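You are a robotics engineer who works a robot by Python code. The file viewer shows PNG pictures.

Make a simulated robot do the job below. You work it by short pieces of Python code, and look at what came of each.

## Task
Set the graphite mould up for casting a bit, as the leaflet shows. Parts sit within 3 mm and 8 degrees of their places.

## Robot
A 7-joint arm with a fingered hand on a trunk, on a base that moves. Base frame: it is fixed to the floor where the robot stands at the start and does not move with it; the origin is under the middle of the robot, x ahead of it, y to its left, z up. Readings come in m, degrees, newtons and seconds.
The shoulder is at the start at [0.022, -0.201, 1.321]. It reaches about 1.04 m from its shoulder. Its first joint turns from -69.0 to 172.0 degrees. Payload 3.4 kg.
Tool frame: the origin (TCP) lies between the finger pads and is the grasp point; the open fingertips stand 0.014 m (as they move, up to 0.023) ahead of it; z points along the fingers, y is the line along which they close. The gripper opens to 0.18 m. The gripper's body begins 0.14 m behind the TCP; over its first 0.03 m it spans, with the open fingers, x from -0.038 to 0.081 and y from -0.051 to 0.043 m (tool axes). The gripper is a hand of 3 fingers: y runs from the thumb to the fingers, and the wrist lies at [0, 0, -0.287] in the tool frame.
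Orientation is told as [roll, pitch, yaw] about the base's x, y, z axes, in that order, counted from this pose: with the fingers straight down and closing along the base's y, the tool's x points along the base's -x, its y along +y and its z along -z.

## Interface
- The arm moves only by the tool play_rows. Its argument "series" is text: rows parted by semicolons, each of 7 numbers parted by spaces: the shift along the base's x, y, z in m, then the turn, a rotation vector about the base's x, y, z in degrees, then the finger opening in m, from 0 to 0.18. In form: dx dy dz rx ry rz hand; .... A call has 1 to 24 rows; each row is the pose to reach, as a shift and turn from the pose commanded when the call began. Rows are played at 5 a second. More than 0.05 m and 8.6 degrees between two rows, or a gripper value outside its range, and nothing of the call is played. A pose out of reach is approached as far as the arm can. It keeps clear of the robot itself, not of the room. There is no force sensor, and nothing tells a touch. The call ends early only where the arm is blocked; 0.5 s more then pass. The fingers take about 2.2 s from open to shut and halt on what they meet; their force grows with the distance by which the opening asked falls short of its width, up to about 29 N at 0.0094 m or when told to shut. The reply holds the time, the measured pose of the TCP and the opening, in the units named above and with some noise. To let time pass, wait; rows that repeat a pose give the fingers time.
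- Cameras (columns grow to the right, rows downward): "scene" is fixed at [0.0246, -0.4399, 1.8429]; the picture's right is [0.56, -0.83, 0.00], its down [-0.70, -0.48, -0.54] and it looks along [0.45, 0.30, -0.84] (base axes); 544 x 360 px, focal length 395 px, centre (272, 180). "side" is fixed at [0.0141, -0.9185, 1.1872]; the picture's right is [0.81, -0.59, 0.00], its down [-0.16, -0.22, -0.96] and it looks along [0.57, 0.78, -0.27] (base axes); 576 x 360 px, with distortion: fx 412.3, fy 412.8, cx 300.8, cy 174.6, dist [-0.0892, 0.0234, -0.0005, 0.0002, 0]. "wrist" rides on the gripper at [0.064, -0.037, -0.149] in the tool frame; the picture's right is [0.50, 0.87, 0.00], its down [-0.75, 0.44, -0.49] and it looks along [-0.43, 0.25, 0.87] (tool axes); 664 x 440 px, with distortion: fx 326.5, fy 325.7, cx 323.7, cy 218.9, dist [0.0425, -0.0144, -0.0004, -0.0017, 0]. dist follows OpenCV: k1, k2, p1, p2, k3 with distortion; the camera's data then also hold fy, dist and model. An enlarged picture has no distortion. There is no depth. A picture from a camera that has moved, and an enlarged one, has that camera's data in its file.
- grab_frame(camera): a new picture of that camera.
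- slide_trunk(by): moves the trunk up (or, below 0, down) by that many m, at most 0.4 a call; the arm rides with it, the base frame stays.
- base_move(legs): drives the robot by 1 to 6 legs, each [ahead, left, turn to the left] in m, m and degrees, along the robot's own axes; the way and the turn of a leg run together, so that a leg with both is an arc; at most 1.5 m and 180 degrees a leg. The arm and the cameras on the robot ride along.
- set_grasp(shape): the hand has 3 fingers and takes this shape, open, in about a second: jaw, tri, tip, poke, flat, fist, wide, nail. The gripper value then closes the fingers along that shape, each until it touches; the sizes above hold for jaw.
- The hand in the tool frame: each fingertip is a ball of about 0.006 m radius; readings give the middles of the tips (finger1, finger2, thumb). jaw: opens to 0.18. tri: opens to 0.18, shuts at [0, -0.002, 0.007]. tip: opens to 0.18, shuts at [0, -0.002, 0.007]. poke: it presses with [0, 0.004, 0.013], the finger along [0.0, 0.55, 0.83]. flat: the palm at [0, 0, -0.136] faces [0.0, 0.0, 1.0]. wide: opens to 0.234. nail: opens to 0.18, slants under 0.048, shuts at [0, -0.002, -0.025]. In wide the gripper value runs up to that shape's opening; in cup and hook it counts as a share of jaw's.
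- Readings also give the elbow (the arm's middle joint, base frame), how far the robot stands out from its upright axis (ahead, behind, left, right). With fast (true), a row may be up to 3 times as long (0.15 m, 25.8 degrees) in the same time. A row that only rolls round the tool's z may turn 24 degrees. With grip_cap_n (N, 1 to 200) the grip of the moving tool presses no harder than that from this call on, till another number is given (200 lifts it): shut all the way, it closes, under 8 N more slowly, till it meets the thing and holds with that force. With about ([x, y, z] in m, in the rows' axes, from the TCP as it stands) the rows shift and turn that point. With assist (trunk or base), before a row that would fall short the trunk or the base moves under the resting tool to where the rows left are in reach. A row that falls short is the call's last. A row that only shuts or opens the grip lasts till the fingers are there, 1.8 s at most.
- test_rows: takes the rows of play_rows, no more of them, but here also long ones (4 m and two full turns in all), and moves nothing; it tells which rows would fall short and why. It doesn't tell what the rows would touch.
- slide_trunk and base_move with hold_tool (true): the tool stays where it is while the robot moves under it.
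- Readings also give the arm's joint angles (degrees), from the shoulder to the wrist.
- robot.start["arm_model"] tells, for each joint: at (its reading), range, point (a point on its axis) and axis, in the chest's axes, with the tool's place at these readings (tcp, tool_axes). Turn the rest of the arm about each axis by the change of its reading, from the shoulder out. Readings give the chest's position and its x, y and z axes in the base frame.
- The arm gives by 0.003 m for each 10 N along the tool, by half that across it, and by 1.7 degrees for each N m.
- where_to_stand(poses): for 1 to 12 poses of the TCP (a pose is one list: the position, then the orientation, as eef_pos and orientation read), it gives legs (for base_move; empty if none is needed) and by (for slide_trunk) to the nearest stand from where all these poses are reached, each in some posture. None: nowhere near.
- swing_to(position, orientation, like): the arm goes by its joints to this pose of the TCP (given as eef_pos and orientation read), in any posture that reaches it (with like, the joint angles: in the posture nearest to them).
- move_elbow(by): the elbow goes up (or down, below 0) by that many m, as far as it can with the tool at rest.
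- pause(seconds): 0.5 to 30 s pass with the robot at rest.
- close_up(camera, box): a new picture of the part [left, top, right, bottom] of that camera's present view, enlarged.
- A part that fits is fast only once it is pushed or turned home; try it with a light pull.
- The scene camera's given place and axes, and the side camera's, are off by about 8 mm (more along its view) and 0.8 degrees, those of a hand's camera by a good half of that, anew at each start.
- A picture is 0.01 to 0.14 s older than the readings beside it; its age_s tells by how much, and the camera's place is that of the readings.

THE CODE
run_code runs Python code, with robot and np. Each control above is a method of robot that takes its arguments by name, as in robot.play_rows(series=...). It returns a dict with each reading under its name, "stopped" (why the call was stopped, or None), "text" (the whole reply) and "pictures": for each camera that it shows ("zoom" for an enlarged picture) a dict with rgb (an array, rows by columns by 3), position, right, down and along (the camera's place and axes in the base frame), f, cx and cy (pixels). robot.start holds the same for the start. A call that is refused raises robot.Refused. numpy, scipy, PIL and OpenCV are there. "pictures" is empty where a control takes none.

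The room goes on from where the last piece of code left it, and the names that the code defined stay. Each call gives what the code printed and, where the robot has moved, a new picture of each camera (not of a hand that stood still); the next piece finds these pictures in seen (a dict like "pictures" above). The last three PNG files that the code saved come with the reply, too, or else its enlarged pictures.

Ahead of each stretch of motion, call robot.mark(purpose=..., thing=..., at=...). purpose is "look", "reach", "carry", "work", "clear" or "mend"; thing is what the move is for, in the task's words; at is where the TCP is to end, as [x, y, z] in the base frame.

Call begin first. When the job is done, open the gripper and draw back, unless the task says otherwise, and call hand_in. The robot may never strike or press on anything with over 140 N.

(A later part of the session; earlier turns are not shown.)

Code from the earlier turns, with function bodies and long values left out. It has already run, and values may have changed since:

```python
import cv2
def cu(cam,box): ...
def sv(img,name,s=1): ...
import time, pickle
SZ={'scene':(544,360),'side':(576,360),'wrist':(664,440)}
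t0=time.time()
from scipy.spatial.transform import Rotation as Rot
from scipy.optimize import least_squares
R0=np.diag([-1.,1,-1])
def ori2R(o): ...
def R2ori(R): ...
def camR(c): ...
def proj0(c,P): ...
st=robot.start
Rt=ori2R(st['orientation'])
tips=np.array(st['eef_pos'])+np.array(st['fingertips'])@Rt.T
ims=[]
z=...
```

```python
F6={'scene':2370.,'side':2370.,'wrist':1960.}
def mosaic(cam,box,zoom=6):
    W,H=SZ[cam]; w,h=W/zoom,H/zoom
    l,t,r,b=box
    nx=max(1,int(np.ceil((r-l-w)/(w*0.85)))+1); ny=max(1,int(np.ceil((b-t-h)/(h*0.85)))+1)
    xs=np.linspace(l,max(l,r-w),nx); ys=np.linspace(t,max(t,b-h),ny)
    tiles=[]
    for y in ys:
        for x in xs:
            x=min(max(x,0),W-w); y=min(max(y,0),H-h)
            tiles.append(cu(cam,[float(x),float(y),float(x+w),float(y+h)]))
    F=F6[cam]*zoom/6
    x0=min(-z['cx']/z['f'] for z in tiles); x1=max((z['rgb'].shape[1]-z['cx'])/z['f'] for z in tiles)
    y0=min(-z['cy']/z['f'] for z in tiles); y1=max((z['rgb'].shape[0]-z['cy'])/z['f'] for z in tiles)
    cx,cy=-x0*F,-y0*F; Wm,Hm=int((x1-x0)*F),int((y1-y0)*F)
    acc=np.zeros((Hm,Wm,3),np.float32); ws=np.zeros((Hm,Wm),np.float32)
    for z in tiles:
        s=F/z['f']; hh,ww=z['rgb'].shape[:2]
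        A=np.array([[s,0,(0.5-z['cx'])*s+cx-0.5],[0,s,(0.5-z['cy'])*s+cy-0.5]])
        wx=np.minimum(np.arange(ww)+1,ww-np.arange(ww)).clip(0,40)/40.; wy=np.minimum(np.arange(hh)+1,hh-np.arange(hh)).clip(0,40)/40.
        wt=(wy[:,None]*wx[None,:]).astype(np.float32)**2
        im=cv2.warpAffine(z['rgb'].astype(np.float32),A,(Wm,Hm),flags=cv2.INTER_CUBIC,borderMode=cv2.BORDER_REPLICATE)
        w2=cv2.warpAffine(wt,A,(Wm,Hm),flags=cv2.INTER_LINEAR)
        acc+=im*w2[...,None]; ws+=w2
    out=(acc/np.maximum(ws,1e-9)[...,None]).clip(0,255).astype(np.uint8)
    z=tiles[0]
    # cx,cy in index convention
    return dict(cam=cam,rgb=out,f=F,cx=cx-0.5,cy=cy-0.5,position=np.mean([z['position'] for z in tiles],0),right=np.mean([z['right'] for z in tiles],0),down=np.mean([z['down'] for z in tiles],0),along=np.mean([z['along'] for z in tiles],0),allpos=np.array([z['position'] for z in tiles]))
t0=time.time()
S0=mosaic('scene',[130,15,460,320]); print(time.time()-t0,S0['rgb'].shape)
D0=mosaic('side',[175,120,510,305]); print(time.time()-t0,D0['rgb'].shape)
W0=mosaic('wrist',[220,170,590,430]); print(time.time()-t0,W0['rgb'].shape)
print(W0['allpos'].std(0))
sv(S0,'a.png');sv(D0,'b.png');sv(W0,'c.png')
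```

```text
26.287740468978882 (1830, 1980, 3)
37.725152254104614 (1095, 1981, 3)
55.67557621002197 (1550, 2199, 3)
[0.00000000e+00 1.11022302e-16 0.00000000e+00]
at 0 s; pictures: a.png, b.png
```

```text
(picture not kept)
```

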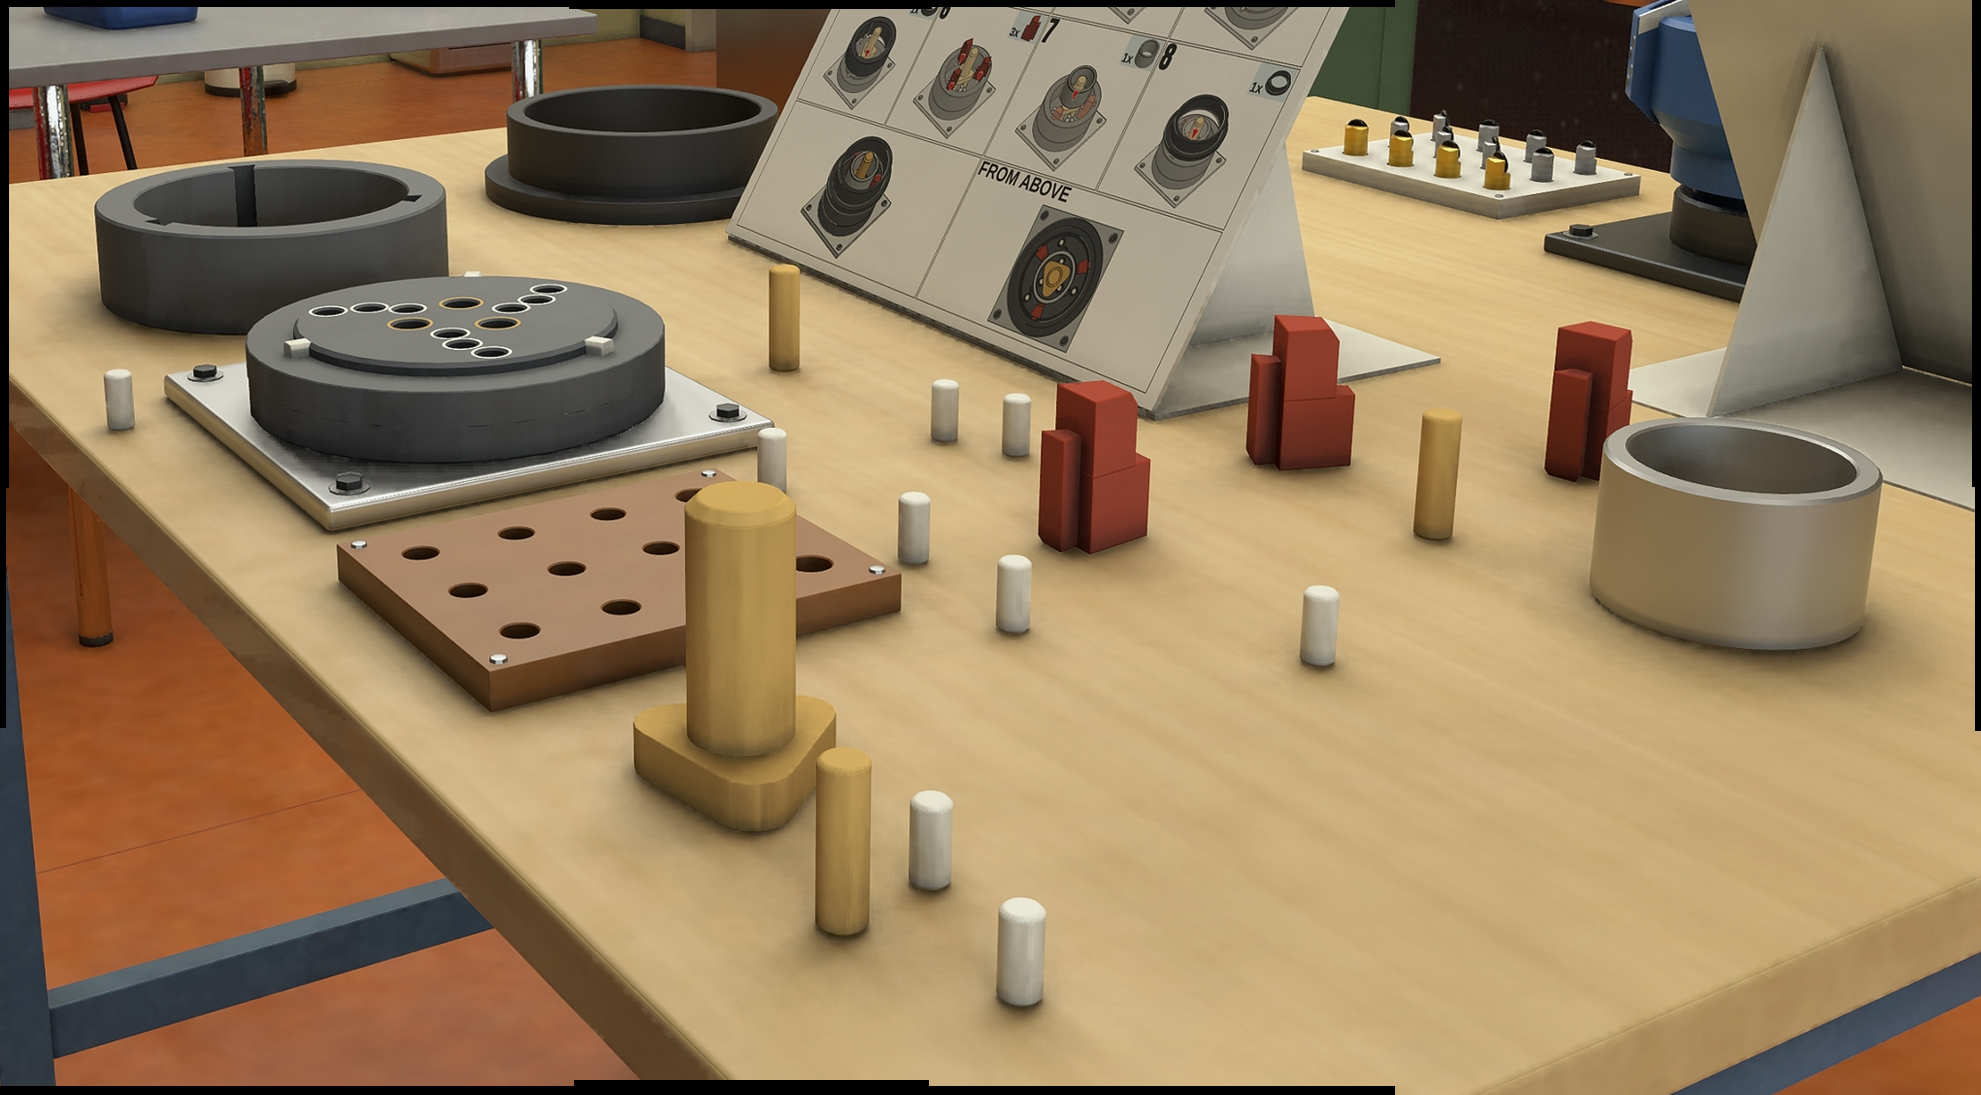

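View /workdir/runs/start0/c.png

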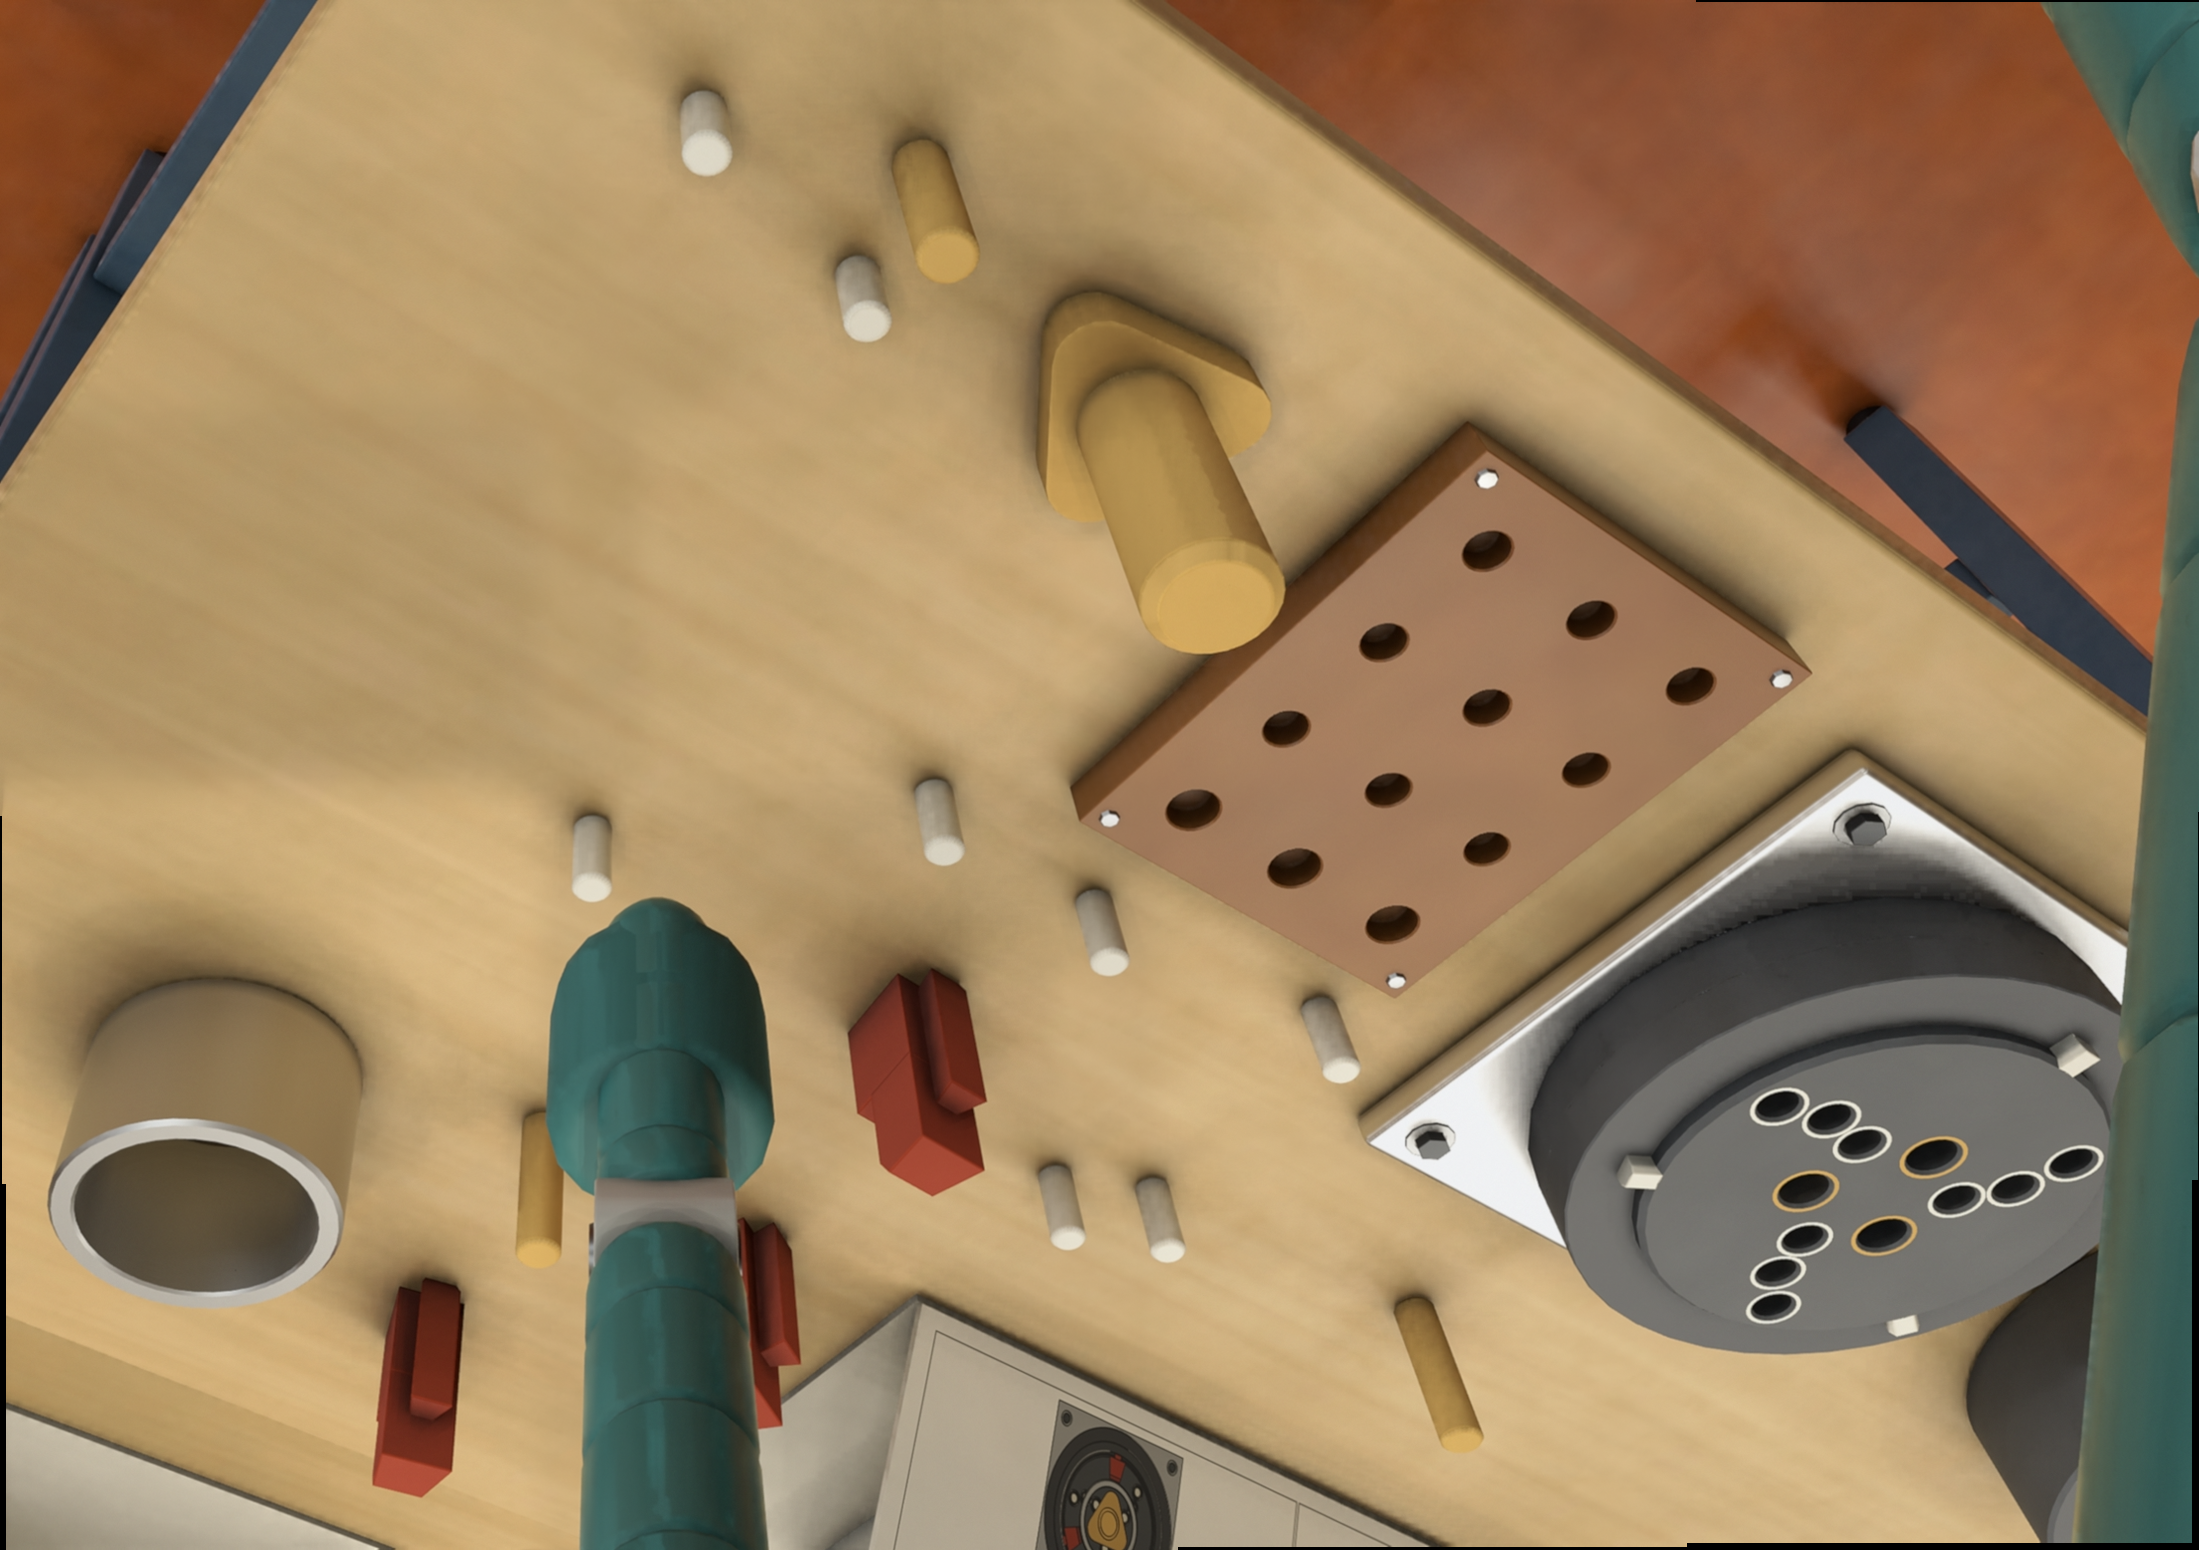

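```python
from scipy.ndimage import map_coordinates, gaussian_filter
cS={'tA1':(964,1044),'tA2':(1036,1094),'tA3':(1110,1145),'tB1':(912,1101),'tB2':(984,1152),'tB3':(1058,1205),'tC1':(857,1159),'tC2':(930,1212),'tC3':(1004,1266),'tD1':(801,1219),'tD2':(874,1273),'tD3':(949,1329),
'a1':(684,799),'a2':(695,771),'a3':(692,741),'b1':(590,827),'b2':(554,833),'b3':(520,852),'c1':(663,877),'c2':(688,900),'c3':(724,913),'y1':(632,799),'y2':(692,840),'y3':(613,864),
'w1':(348,966),'w2':(1087,789),'w3':(1157,804),'w4':(990,937),'w5':(1159,1036),'w6':(1279,1133),'w7':(1513,1120),'w8':(1370,1529),'w9':(1479,1650),'r1':(883,635),'r2':(1543,843),'r3':(1349,1582),'core':(1207,1365),'slv':(1785,897),'ring':(282,558),'fun':(517,182)}
cD={'tD1':(420,553),'tC1':(516,533),'tB1':(608,514),'tD2':(468,590),'tC2':(566,568),'tB2':(661,548),'tD3':(520,630),'tC3':(621,607),
'a1':(510,307),'a2':(537,299),'a3':(548,289),'b1':(408,308),'b2':(369,307),'b3':(328,311),'c1':(450,333),'c2':(461,344),'c3':(491,352),'y1':(461,303),'y2':(497,323),'y3':(410,324),
'w1':(118,374),'w2':(944,384),'w3':(1016,398),'w4':(771,433),'w5':(914,497),'w6':(1014,561),'w7':(1321,593),'w8':(931,799),'w9':(1023,908),'r1':(784,269),'r2':(1441,415),'r3':(844,758),'core':(740,497),'slv':(1740,457),'ring':(270,194),'fun':(643,108)}
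cW={'tD3':(1487,551),'tC3':(1384,642),'tB3':(1286,728),'tA3':(1193,808),'tD2':(1591,619),'tC2':(1487,707),'tB2':(1388,789),'tA2':(1294,868),'tD1':(1690,686),'tC1':(1586,769),'tB1':(1486,848),'tA1':(1392,924),
'a1':(1805,1239),'a2':(1778,1273),'a3':(1773,1307),'b1':(1956,1199),'b2':(2015,1189),'b3':(2074,1164),'c1':(1863,1144),'c2':(1833,1119),'c3':(1780,1107),'y1':(1884,1236),'y2':(1805,1191),'y3':(1933,1157),
'w2':(1167,1250),'w3':(1067,1238),'w4':(1341,1070),'w5':(1109,962),'w6':(944,851),'w7':(591,888),'w8':(867,322),'w9':(706,156),'r1':(1461,1440),'r2':(538,1253),'r3':(947,258),'core':(1214,606),'slv':(196,1218)}
CAL={'scene':np.zeros(6),'side':np.zeros(6),'wrist':np.zeros(6)}  # shift and turn in the camera's own axes
def pose(v,cal=None,extra=None):
    c=(cal or CAL)[v['cam']]; R=camR(v)
    p=v['position']+R.T@c[:3]; R=Rot.from_rotvec(c[3:]).as_matrix().T@R
    e=v.get('adj') if extra is None else extra
    if e is not None:
        o=v['tcp']; Q=Rot.from_rotvec(e[3:]).as_matrix()
        p=o+Q@(p-o)+e[:3]; R=R@Q.T
    return p,R
def proj(v,P,pr=None):
    p,R=pr or pose(v); q=(np.atleast_2d(P)-p)@R.T
    return np.c_[q[:,0]/q[:,2]*v['f']+v['cx'],q[:,1]/q[:,2]*v['f']+v['cy']]
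def ray(v,uv):
    p,R=pose(v); uv=np.atleast_2d(uv); d=np.c_[(uv[:,0]-v['cx'])/v['f'],(uv[:,1]-v['cy'])/v['f'],np.ones(len(uv))]@R
    return p,d/np.linalg.norm(d,axis=1)[:,None]
def onz(v,uv,z):
    p,d=ray(v,uv); return np.squeeze(p+d*((z-p[2])/d[:,2])[:,None])
def tri(obs):
    A=np.zeros((3,3));b=np.zeros(3)
    for v,uv in obs:
        p,d=ray(v,uv); d=d[0]; M=np.eye(3)-np.outer(d,d); A+=M;b+=M@p
    return np.linalg.solve(A,b)
views=[(S0,cS),(D0,cD),(W0,cW)]
names=list(cS)
P={n:tri([(v,c[n]) for v,c in views if n in c]) for n in names}
def grp(n): return 'tray' if n[0]=='t' else 'base' if n[0] in 'abcy' and len(n)==2 else 'w' if n[0]=='w' else 'r' if n[0]=='r' and len(n)==2 else n
groups=sorted(set(map(grp,names)))
def res(x):
    cal={'scene':x[:6],'side':x[6:12],'wrist':x[12:18]}
    zs=dict(zip(groups,x[18:18+len(groups)])); xy=x[18+len(groups):].reshape(-1,2)
    Q={n:np.r_[xy[i],zs[grp(n)]] for i,n in enumerate(names)}
    r=[]
    for v,c in views:
        pr=pose(v,cal); ns=list(c)
        w=np.array([0.2 if n in('slv','ring','fun') else 1 for n in ns])[:,None]
        r.append(((proj(v,np.array([Q[n] for n in ns]),pr)-np.array([c[n] for n in ns]))*w).ravel())
    for k,s in (('scene',1),('side',1),('wrist',.55)):
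        r.append(cal[k]/(s*np.array([.004,.004,.007,.008,.008,.008])))
    return np.concatenate(r)
x0=np.r_[np.zeros(18),[np.mean([P[n][2] for n in names if grp(n)==g]) for g in groups],np.array([P[n][:2] for n in names]).ravel()]
s=least_squares(res,x0,x_scale='jac'); x=s.x
print(np.sqrt(np.mean(s.fun**2)))
CAL={'scene':x[:6],'side':x[6:12],'wrist':x[12:18]}
np.set_printoptions(precision=4,suppress=True,linewidth=160)
for k in CAL: print(k,CAL[k][:3]*1000,np.degrees(CAL[k][3:]))
zs=dict(zip(groups,x[18:18+len(groups)])); print(zs)
xy=x[18+len(groups):].reshape(-1,2); P={n:np.r_[xy[i],zs[grp(n)]] for i,n in enumerate(names)}
for n in names: print(n,P[n])
```

```text
0.3713750105543544
scene [-3.1329 -1.235  -3.2601] [-0.0803 -0.1134 -0.3145]
side [ 0.7552 -1.9438 11.3565] [-0.1872 -0.1493  0.1056]
wrist [-1.2496 -1.4881  0.0091] [-0.1474 -0.2128  0.0215]
{'base': np.float64(0.8772950543979575), 'core': np.float64(0.9237662427415885), 'fun': np.float64(0.8818115667500762), 'r': np.float64(0.8782262737646312), 'ring': np.float64(0.8822643121725217), 'slv': np.float64(0.884735472930545), 'tray': np.float64(0.8411533079470918), 'w': np.float64(0.8521678945583202)}
tA1 [ 0.556  -0.1377  0.8412]
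tA2 [ 0.5523 -0.1824  0.8412]
tA3 [ 0.5481 -0.2271  0.8412]
tB1 [ 0.5143 -0.1346  0.8412]
tB2 [ 0.5105 -0.179   0.8412]
tB3 [ 0.5067 -0.2233  0.8412]
tC1 [ 0.4727 -0.1308  0.8412]
tC2 [ 0.4689 -0.1752  0.8412]
tC3 [ 0.4651 -0.2197  0.8412]
tD1 [ 0.4313 -0.1273  0.8412]
tD2 [ 0.4273 -0.1718  0.8412]
tD3 [ 0.4237 -0.2162  0.8412]
a1 [0.5779 0.0497 0.8773]
a2 [0.5961 0.0556 0.8773]
a3 [0.6108 0.0686 0.8773]
b1 [0.537  0.0778 0.8773]
b2 [0.5232 0.0907 0.8773]
b3 [0.5044 0.0972 0.8773]
c1 [0.5328 0.0287 0.8773]
c2 [0.5286 0.0104 0.8773]
c3 [ 0.533  -0.0091  0.8773]
y1 [0.563  0.0716 0.8773]
y2 [0.5595 0.0304 0.8773]
y3 [0.5254 0.0539 0.8773]
w1 [0.4129 0.1375 0.8522]
w2 [ 0.7188 -0.1082  0.8522]
w3 [ 0.7315 -0.1438  0.8522]
w4 [ 0.6111 -0.1172  0.8522]
w5 [ 0.6089 -0.2174  0.8522]
w6 [ 0.5948 -0.2927  0.8522]
w7 [ 0.6648 -0.3815  0.8522]
w8 [ 0.4449 -0.4211  0.8522]
w9 [ 0.4243 -0.484   0.8522]
r1 [0.7265 0.0272 0.8782]
r2 [ 0.8025 -0.3241  0.8782]
r3 [ 0.4082 -0.425   0.8782]
core [ 0.4386 -0.3325  0.9238]
slv [ 0.8356 -0.4374  0.8847]
ring [0.5818 0.3261 0.8823]
fun [0.8988 0.4175 0.8818]
at 0 s; pictures: none, as the robot has not moved
```

```python
def rect(v,c,z,half,res=0.0002):
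    # top view: picture up = +x, picture left = +y
    n=int(2*half/res); a=(np.arange(n)-n/2)*res
    X=c[0]-a[:,None]*np.ones(n)[None,:]; Y=c[1]-np.ones(n)[:,None]*a[None,:]
    uv=proj(v,np.c_[X.ravel(),Y.ravel(),np.full(n*n,z)]).astype(np.float32)
    return cv2.remap(v['rgb'],uv[:,0].reshape(n,n),uv[:,1].reshape(n,n),cv2.INTER_CUBIC)
def gridon(im,c,half,res=0.0002,step=0.01):
    im=im.copy(); n=im.shape[0]
    for k in range(-int(half/step),int(half/step)+1):
        q=int(round(n/2+k*step/res))
        cv2.line(im,(q,0),(q,12),(0,255,0),1); cv2.line(im,(0,q),(12,q),(0,255,0),1)
    cv2.drawMarker(im,(n//2,n//2),(0,255,0),cv2.MARKER_CROSS,15,1)
    return im
C=np.mean([P[n] for n in P if grp(n)=='base'],0); print(C)
for n in P:
    if grp(n)=='base': d=P[n]-C; print(n,round(np.hypot(*d[:2])*1000,1),round(np.degrees(np.arctan2(d[1],d[0])),1))
sv(gridon(rect(S0,C,C[2],0.1),C,0.1),'a.png')
sv(gridon(rect(S0,P['ring'],P['ring'][2],0.1),C,0.1),'b.png')
sv(gridon(rect(S0,P['fun'],P['fun'][2],0.1),C,0.1),'c.png')
```

```text
[0.5493 0.0521 0.8773]
a1 28.7 -4.9
a2 46.9 4.3
a3 63.6 15.0
b1 28.4 115.7
b2 46.5 124.1
b3 63.6 134.9
c1 28.7 -125.2
c2 46.6 -116.4
c3 63.4 -105.0
y1 23.8 54.9
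y2 24.0 -64.8
y3 23.9 175.7
at 0 s; pictures: a.png, b.png, c.png
```

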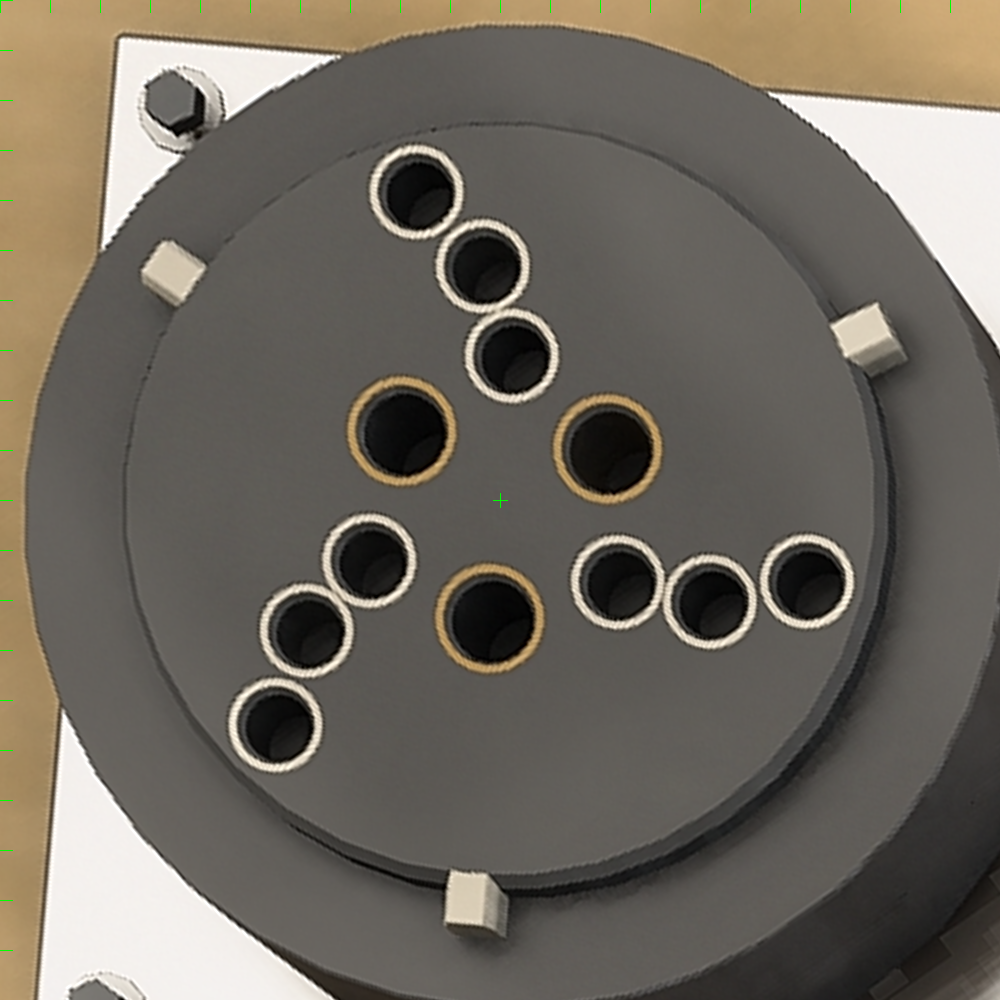

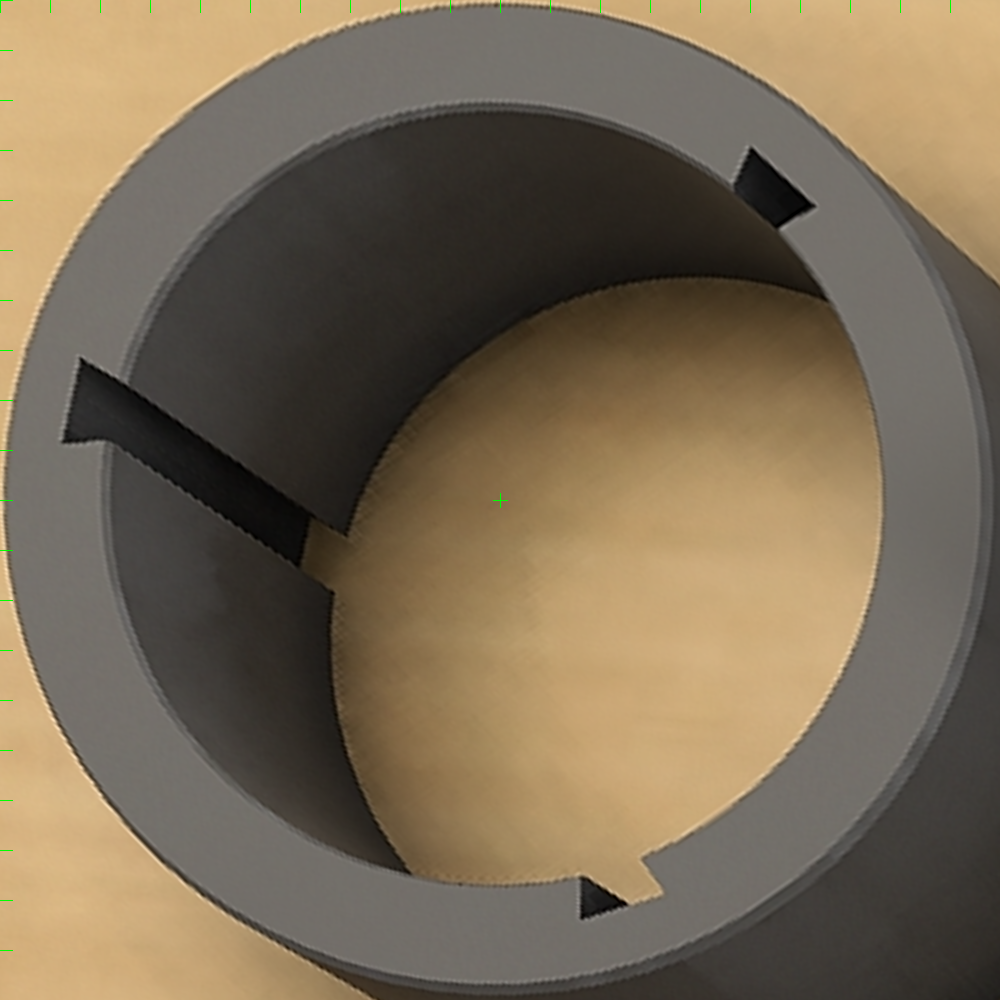

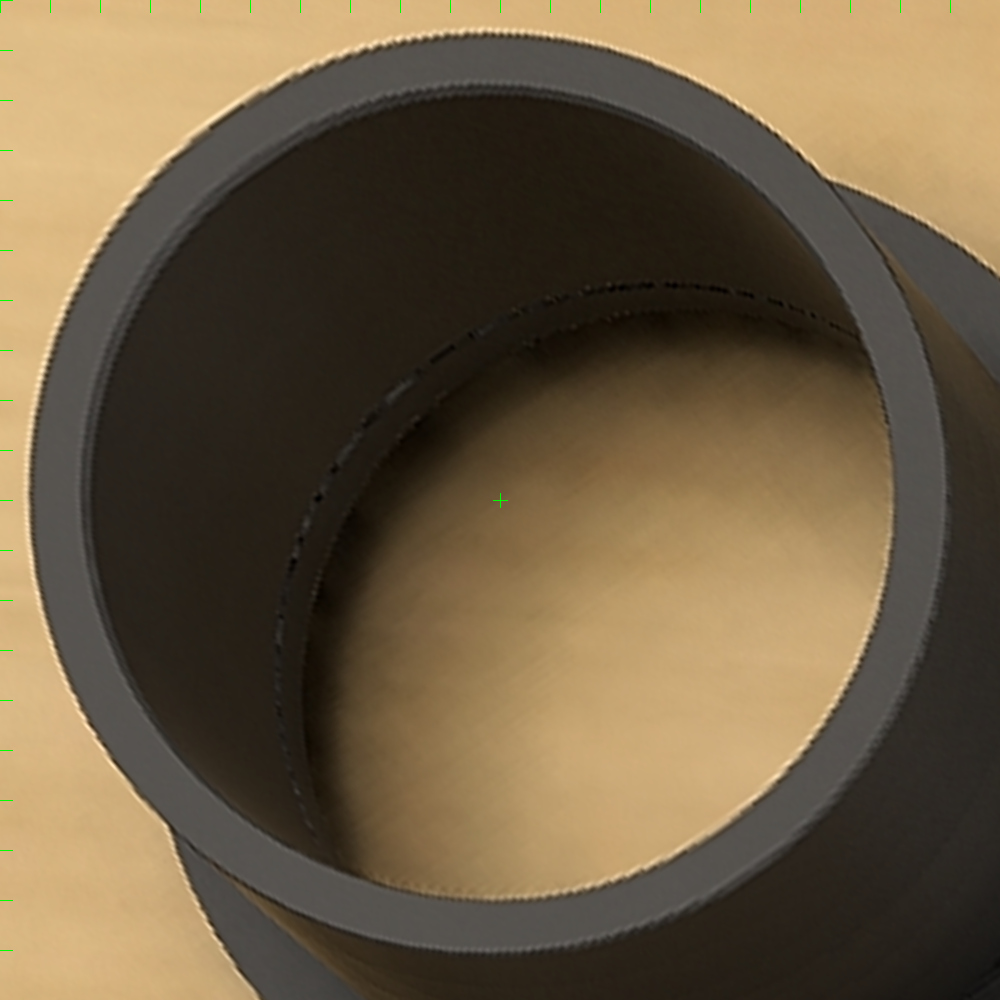

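```python
for i in range(3):
    r=robot.grab_frame(camera='wrist'); print(r.keys()); print(r['text']); w=r['pictures']['wrist']; print(w['position'],w['right'],w['down'],w['along'])
def wts(ps):
    try:
        r=robot.where_to_stand(poses=[list(map(float,p)) for p in ps]); return r['text']
    except Exception as e: return repr(e)
for n in ['w1','w2','w3','w7','w9','r1','r2','slv','ring','fun','a3']:
    print(n,wts([list(P[n])+[0,0,0],list(P[n]+[0,0,0.12])+[0,0,0]]))
```

```text
dict_keys(['stopped', 'text', 'taken', 'pictures'])
taken
[ 0.2481 -0.6078  1.3058] [-0.5009  0.8654  0.0001] [0.7543 0.4366 0.4904] [ 0.4243  0.2458 -0.8715]
dict_keys(['stopped', 'text', 'taken', 'pictures'])
taken
[ 0.2481 -0.6078  1.3058] [-0.5009  0.8654  0.0001] [0.7543 0.4366 0.4904] [ 0.4243  0.2458 -0.8715]
dict_keys(['stopped', 'text', 'taken', 'pictures'])
taken
[ 0.2481 -0.6078  1.3058] [-0.5009  0.8654  0.0001] [0.7543 0.4366 0.4904] [ 0.4243  0.2458 -0.8715]
w1 legs: []
by: 0.0
w2 legs: [[0.15, 0.0, 0.0]]
by: 0.0
w3 legs: [[0.15, 0.0, 0.0]]
by: 0.0
w7 legs: [[0.075, -0.075, 0.0]]
by: 0.0
w9 legs: []
by: 0.0
r1 legs: [[0.15, 0.075, 0.0]]
by: 0.0
r2 legs: [[0.225, 0.0, 0.0]]
by: 0.0
slv legs: [[0.225, -0.075, 0.0]]
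by: -0.1
ring legs: [[0.15, 0.15, 0.0]]
by: 0.0
fun legs: [[0.3, 0.3, 0.0], [0.0, 0.0, 15.0]]
by: -0.1
a3 legs: [[0.075, 0.0, 0.0]]
by: 0.0
at 0 s; pictures: scene, wrist, side
```

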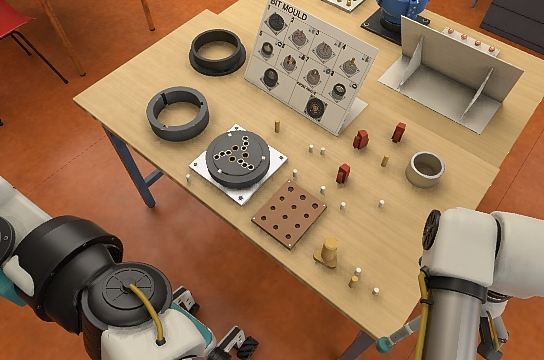

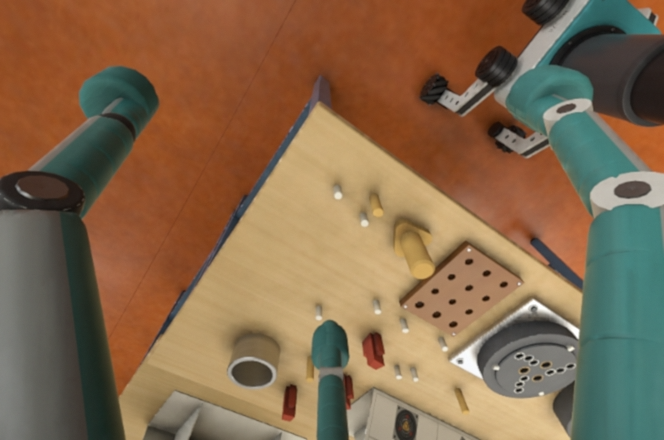

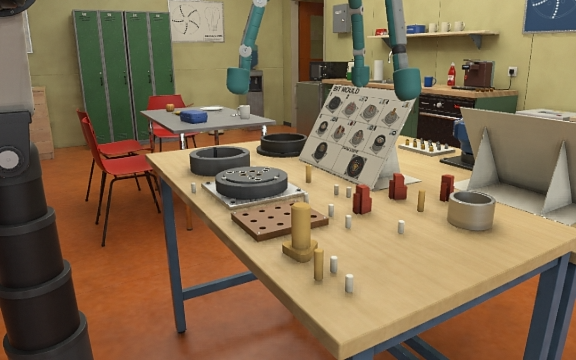

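```python
def Z(cam,box):
    z=cu(cam,[float(b) for b in box]); z['cam']=cam; z['cx']-=.5; z['cy']-=.5; return z
z1=Z('scene',[60,90,290,360]); sv(z1,'a.png',2)
z2=Z('side',[0,130,576,360]); sv(z2,'b.png',2)
z3=Z('wrist',[290,0,620,220]); sv(z3,'c.png',2)
for z in (z1,z2,z3): print(z['rgb'].shape)
ZT=0.826
print('edge',onz(S0,[(0,772),(700,1318),(1345,1828),(1662,1828),(1750,1690),(0,268),(400,5)],ZT))
print('leaflet',tri([(S0,(684,382)),(D0,(728,238))]),tri([(S0,(1241,727)),(D0,(1150,414))]),tri([(S0,(1431,539)),(D0,(1440,358))]))
```

```text
(360, 544, 3)
(358, 576, 3)
(441, 664, 3)
edge [[ 0.4109  0.391   0.826 ]
 [ 0.3679 -0.1137  0.826 ]
 [ 0.335  -0.4731  0.826 ]
 [ 0.4102 -0.5817  0.826 ]
 [ 0.485  -0.5889  0.826 ]
 [ 0.6976  0.6839  0.826 ]
 [ 1.0477  0.6516  0.826 ]]
leaflet [0.862  0.2658 0.8268] [ 0.8177 -0.147   0.8292] [ 1.0043 -0.1691  0.8286]
at 0 s; pictures: a.png, b.png, c.png
```

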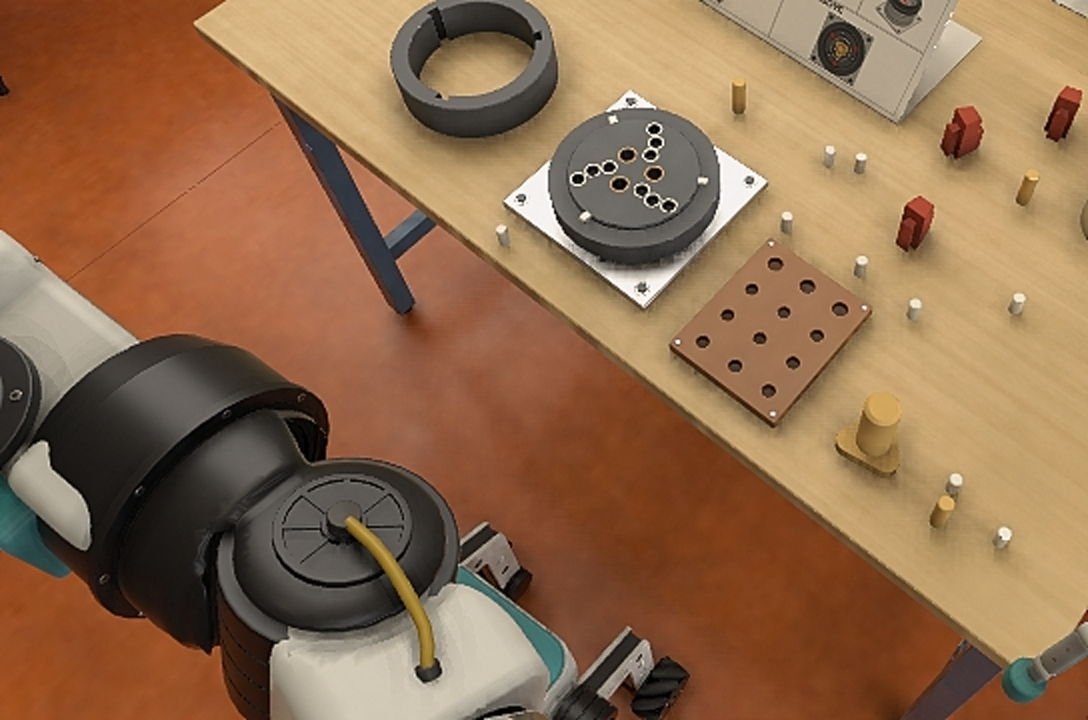

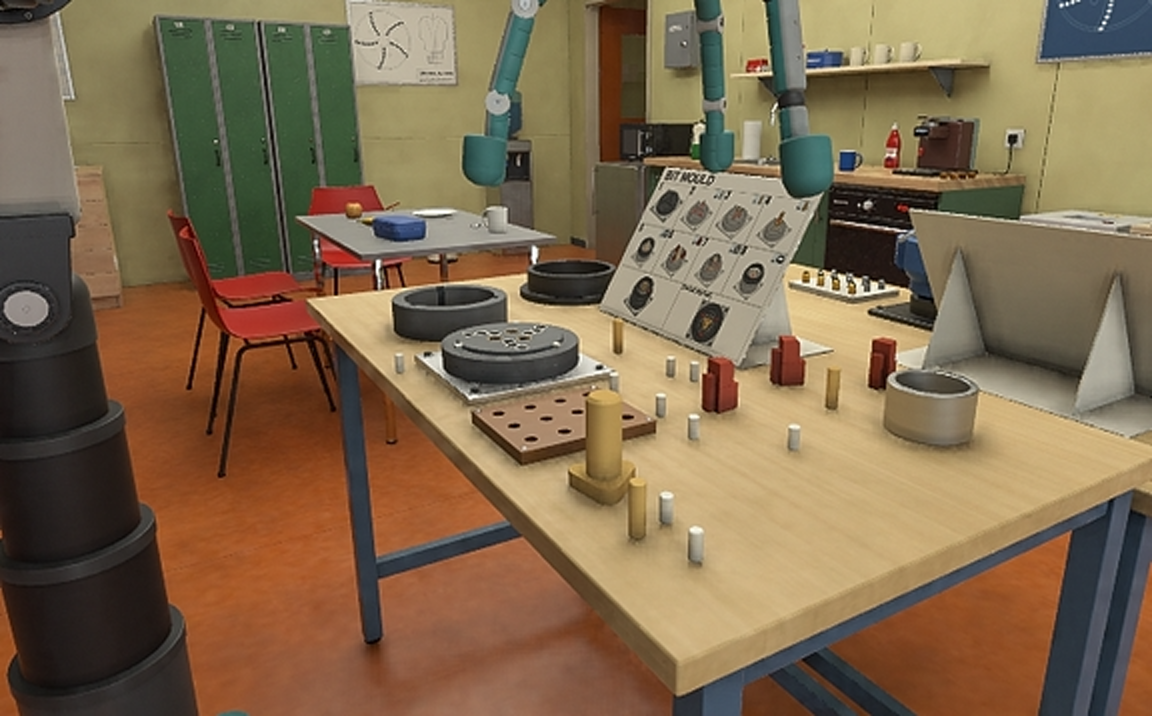

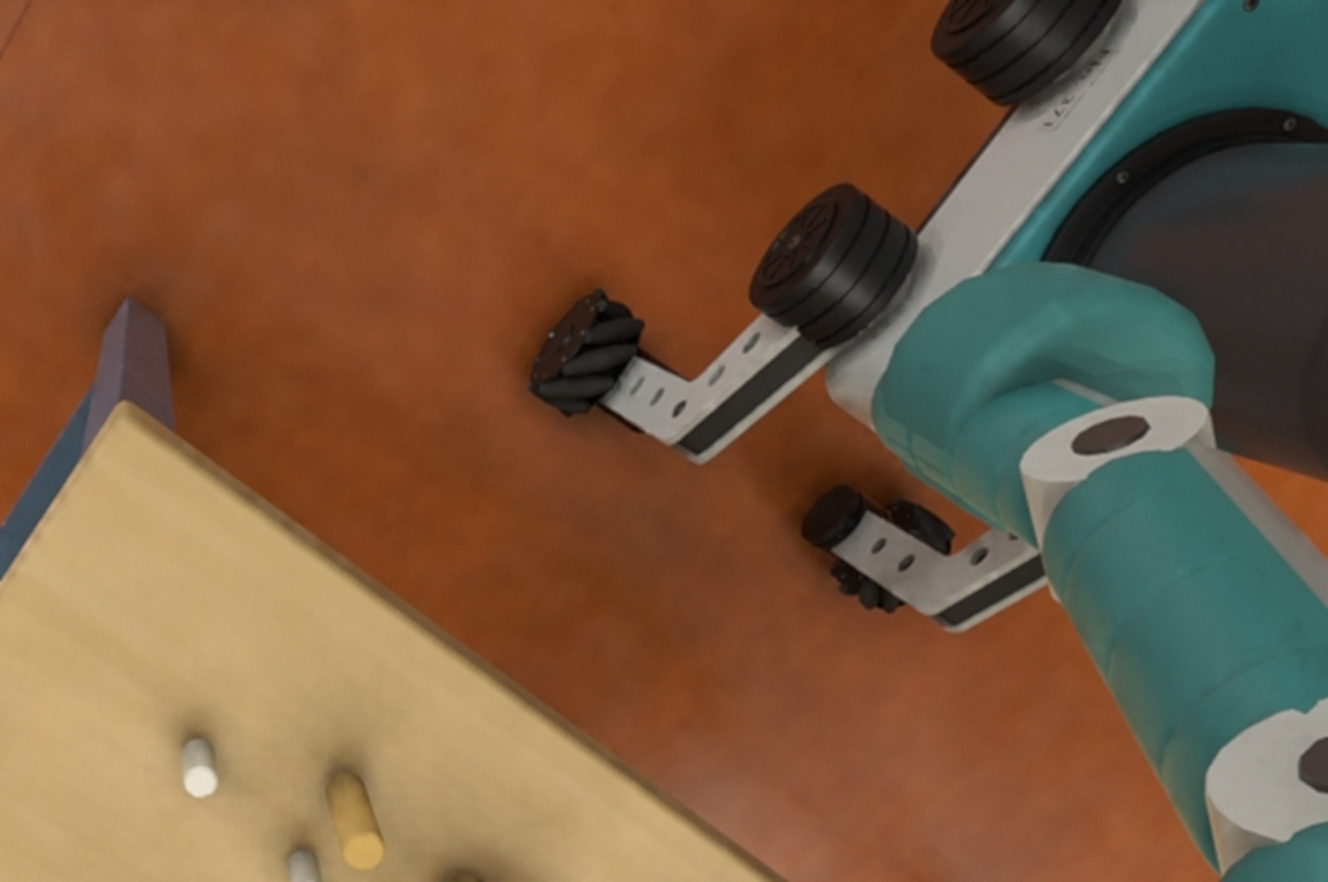

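```python
print('leg',onz(z1,[(404/2,312/2),(660/2,700/2),(630/2,630/2)],0.0),onz(z3,[(128/2,300/2)],0.0))
def fimg(v):
    if '_f' not in v: v['_f']=cv2.GaussianBlur(v['rgb'].astype(np.float32),(0,0),v.get('sig',0.9))
    return v['_f']
def samp(v,uv):
    sh=uv.shape[:-1]; u=uv.reshape(-1,2); f=fimg(v)
    return np.stack([map_coordinates(f[...,k],[u[:,1],u[:,0]],order=1,mode='nearest') for k in range(3)],-1).reshape(*sh,3)
def findedge(v,uv,n,w,mode='edge',thr=2.0):
    t=np.arange(-w-1,w+1.01,0.25); tg=np.c_[-n[:,1],n[:,0]]
    pr=sum(samp(v,uv[:,None,:]+t[None,:,None]*n[:,None,:]+k*tg[:,None,:]) for k in(-1,0,1))/3
    if mode=='ridge': g=pr.mean(-1); g=g-g.min(1,keepdims=True)
    else:
        d=np.gradient(pr,0.25,axis=1)
        g=np.linalg.norm(d,axis=-1) if mode=='edge' else (d.mean(-1) if mode=='up' else -d.mean(-1))
    gg=g*np.exp(-0.5*(t/(1.5*w))**2)
    i=gg[:,4:-4].argmax(1)+4; a=np.arange(len(i))
    y0,y1,y2=g[a,i-2],g[a,i],g[a,i+2]; den=y0-2*y1+y2
    off=np.where(den<-1e-6,0.5*(y0-y2)/np.where(den<-1e-6,den,-1),0).clip(-1,1)*0.5
    H,W=v['rgb'].shape[:2]
    ok=(y1>thr)&(i>4)&(i<len(t)-5)&(uv[:,0]>w)&(uv[:,0]<W-w)&(uv[:,1]>w)&(uv[:,1]<H-w)
    return uv+(t[i]+off)[:,None]*n,ok
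def edgefit(model,x0,vs,ws=(6,3,2),free=None,prior=None,verbose=False,mode='edge',thr=2.0):
    # model(x,v)-> pts, tangents (3D)
    x=np.array(x0,float); free=np.arange(len(x)) if free is None else np.array(free)
    for w in ws:
        T=[]
        for v in vs:
            Pm,Tm=model(x,v); uv=proj(v,Pm); tg=proj(v,Pm+1e-4*Tm)-uv; tg/=np.linalg.norm(tg,axis=1)[:,None]+1e-12
            n=np.c_[tg[:,1],-tg[:,0]]
            e,ok=findedge(v,uv,n,w*v.get('ws',1),mode,thr)
            if 'mask' in v: ok&=v['mask'](Pm,uv)
            T.append((e,n,ok,pose(v)))
        def f(y):
            xx=x.copy(); xx[free]=y; r=[]
            for v,(e,n,ok,pr) in zip(vs,T):
                r.append((((proj(v,model(xx,v)[0],pr)-e)*n).sum(1)/v.get('ws',1))[ok])
            if prior is not None: r.append(prior(xx))
            r.append((y-x[free])*5)
            return np.concatenate(r)
        s=least_squares(f,x[free],loss='cauchy',f_scale=0.7,x_scale='jac'); x[free]=s.x
    if verbose: print('n',len(s.fun),'med',np.median(abs(s.fun)))
    return x
def draw(v,Pm,im=None,col=(0,255,0),s=1,o=(0,0)):
    im=v['rgb'].copy() if im is None else im
    for u in (proj(v,Pm)-o+0.5)*s-0.5:
        if abs(u).max()<1e4: cv2.circle(im,(int(round(u[0])),int(round(u[1]))),0 if s<2 else 1,col,-1)
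    return im
def crop(v,Pm,m=25,s=3,pts=True):
    uv=proj(v,Pm); H,W=v['rgb'].shape[:2]; a=np.maximum(uv.min(0)-m,0).astype(int); b=np.minimum(uv.max(0)+m,[W,H]).astype(int)
    im=cv2.resize(v['rgb'][a[1]:b[1],a[0]:b[0]],None,fx=s,fy=s,interpolation=cv2.INTER_CUBIC)
    return draw(v,Pm,im,s=s,o=a) if pts else im
def tile(ims,maxw=1900):
    rows=[];cur=[];w=0
    for im in ims:
        if w+im.shape[1]>maxw and cur: rows.append(cur);cur=[];w=0
        cur.append(im);w+=im.shape[1]
    rows.append(cur); out=[]
    for r in rows:
        h=max(i.shape[0] for i in r); out.append(np.hstack([np.pad(i,((0,h-i.shape[0]),(0,0),(0,0))) for i in r]))
    w=max(o.shape[1] for o in out); return np.vstack([np.pad(o,((0,0),(0,w-o.shape[1]),(0,0))) for o in out])
def arc(c,r,z,a0,a1,n=20):
    a=np.linspace(a0,a1,n); return np.c_[c[0]+r*np.cos(a),c[1]+r*np.sin(a),np.full(n,z)],np.c_[-np.sin(a),np.cos(a),0*a]
def cyl(c,r,z0,z1,v,ch=0.0012,bottom=True,top=True,n=16):
    p=pose(v)[0]; d=p[:2]-c[:2]; a=np.arctan2(d[1],d[0]); h=np.arccos(min(r/np.linalg.norm(d),1)); Ps=[];Ts=[]
    for sg in(1,-1):
        zz=np.linspace(z0+2*ch,z1-2*ch,n); Ps.append(np.c_[np.full(n,c[0]+r*np.cos(a+sg*h)),np.full(n,c[1]+r*np.sin(a+sg*h)),zz]); Ts.append(np.tile([0,0,-sg*1.],(n,1)))
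    el=np.arctan2(p[2]-z1,np.linalg.norm(d)); k=ch*(1-np.sin(el)); k2=ch*(1-np.cos(el))
    if top: q,t=arc(c,r-k,z1-k2,a+np.pi-1.0,a+np.pi+1.0,n); Ps.append(q);Ts.append(t)
    if bottom: q,t=arc(c,r-k,z0+k2,a-1.0,a+1.0,n); Ps.append(q);Ts.append(t)
    return np.vstack(Ps),np.vstack(Ts)
def pinm(x,v): return cyl(x[:2],x[2],x[3],x[4],v,ch=0.002)
ims=[]
for n in [k for k in P if grp(k) in 'wr']:
    vs=[v for v,c in views if n in c]
    x=edgefit(pinm,[*P[n][:2],0.006 if n[0]=='w' else 0.0072,ZT,P[n][2]],vs)
    print(n,x,x[4]-x[3])
    if n in('w6','r3'): ims+=[crop(v,pinm(x,v)[0],s=3) for v in vs]
sv(tile(ims),'a.png')
```

```text
leg [[ 0.4881  0.6572  0.    ]
 [ 0.2025 -0.1887  0.    ]
 [ 0.2615 -0.0822  0.    ]] [ 0.3758 -0.5541  0.    ]
w1 [0.4124 0.1374 0.0064 0.8265 0.8535] 0.026979439335586664
w2 [ 0.719  -0.108   0.0064  0.8261  0.8534] 0.02734874238014151
w3 [ 0.7315 -0.1439  0.0064  0.8261  0.8534] 0.027325822335066086
w4 [ 0.6111 -0.1173  0.0064  0.826   0.8533] 0.027318623313938528
w5 [ 0.6087 -0.2175  0.0064  0.8259  0.8533] 0.027412226469967216
w6 [ 0.5947 -0.2929  0.0064  0.8257  0.8532] 0.027452776121311473
w7 [ 0.6647 -0.3817  0.0064  0.8257  0.8532] 0.027522402422207715
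w8 [ 0.4448 -0.4212  0.0064  0.8254  0.853 ] 0.0276151844266308
w9 [ 0.424  -0.4842  0.0065  0.8252  0.8527] 0.027509428358853838
r1 [0.7263 0.0272 0.0079 0.8249 0.8795] 0.054512731340459974
r2 [ 0.803  -0.3242  0.0079  0.8262  0.8791] 0.052931271675725644
r3 [ 0.4079 -0.4253  0.0079  0.8255  0.8789] 0.0534008219769142
at 0 s; pictures: a.png
```

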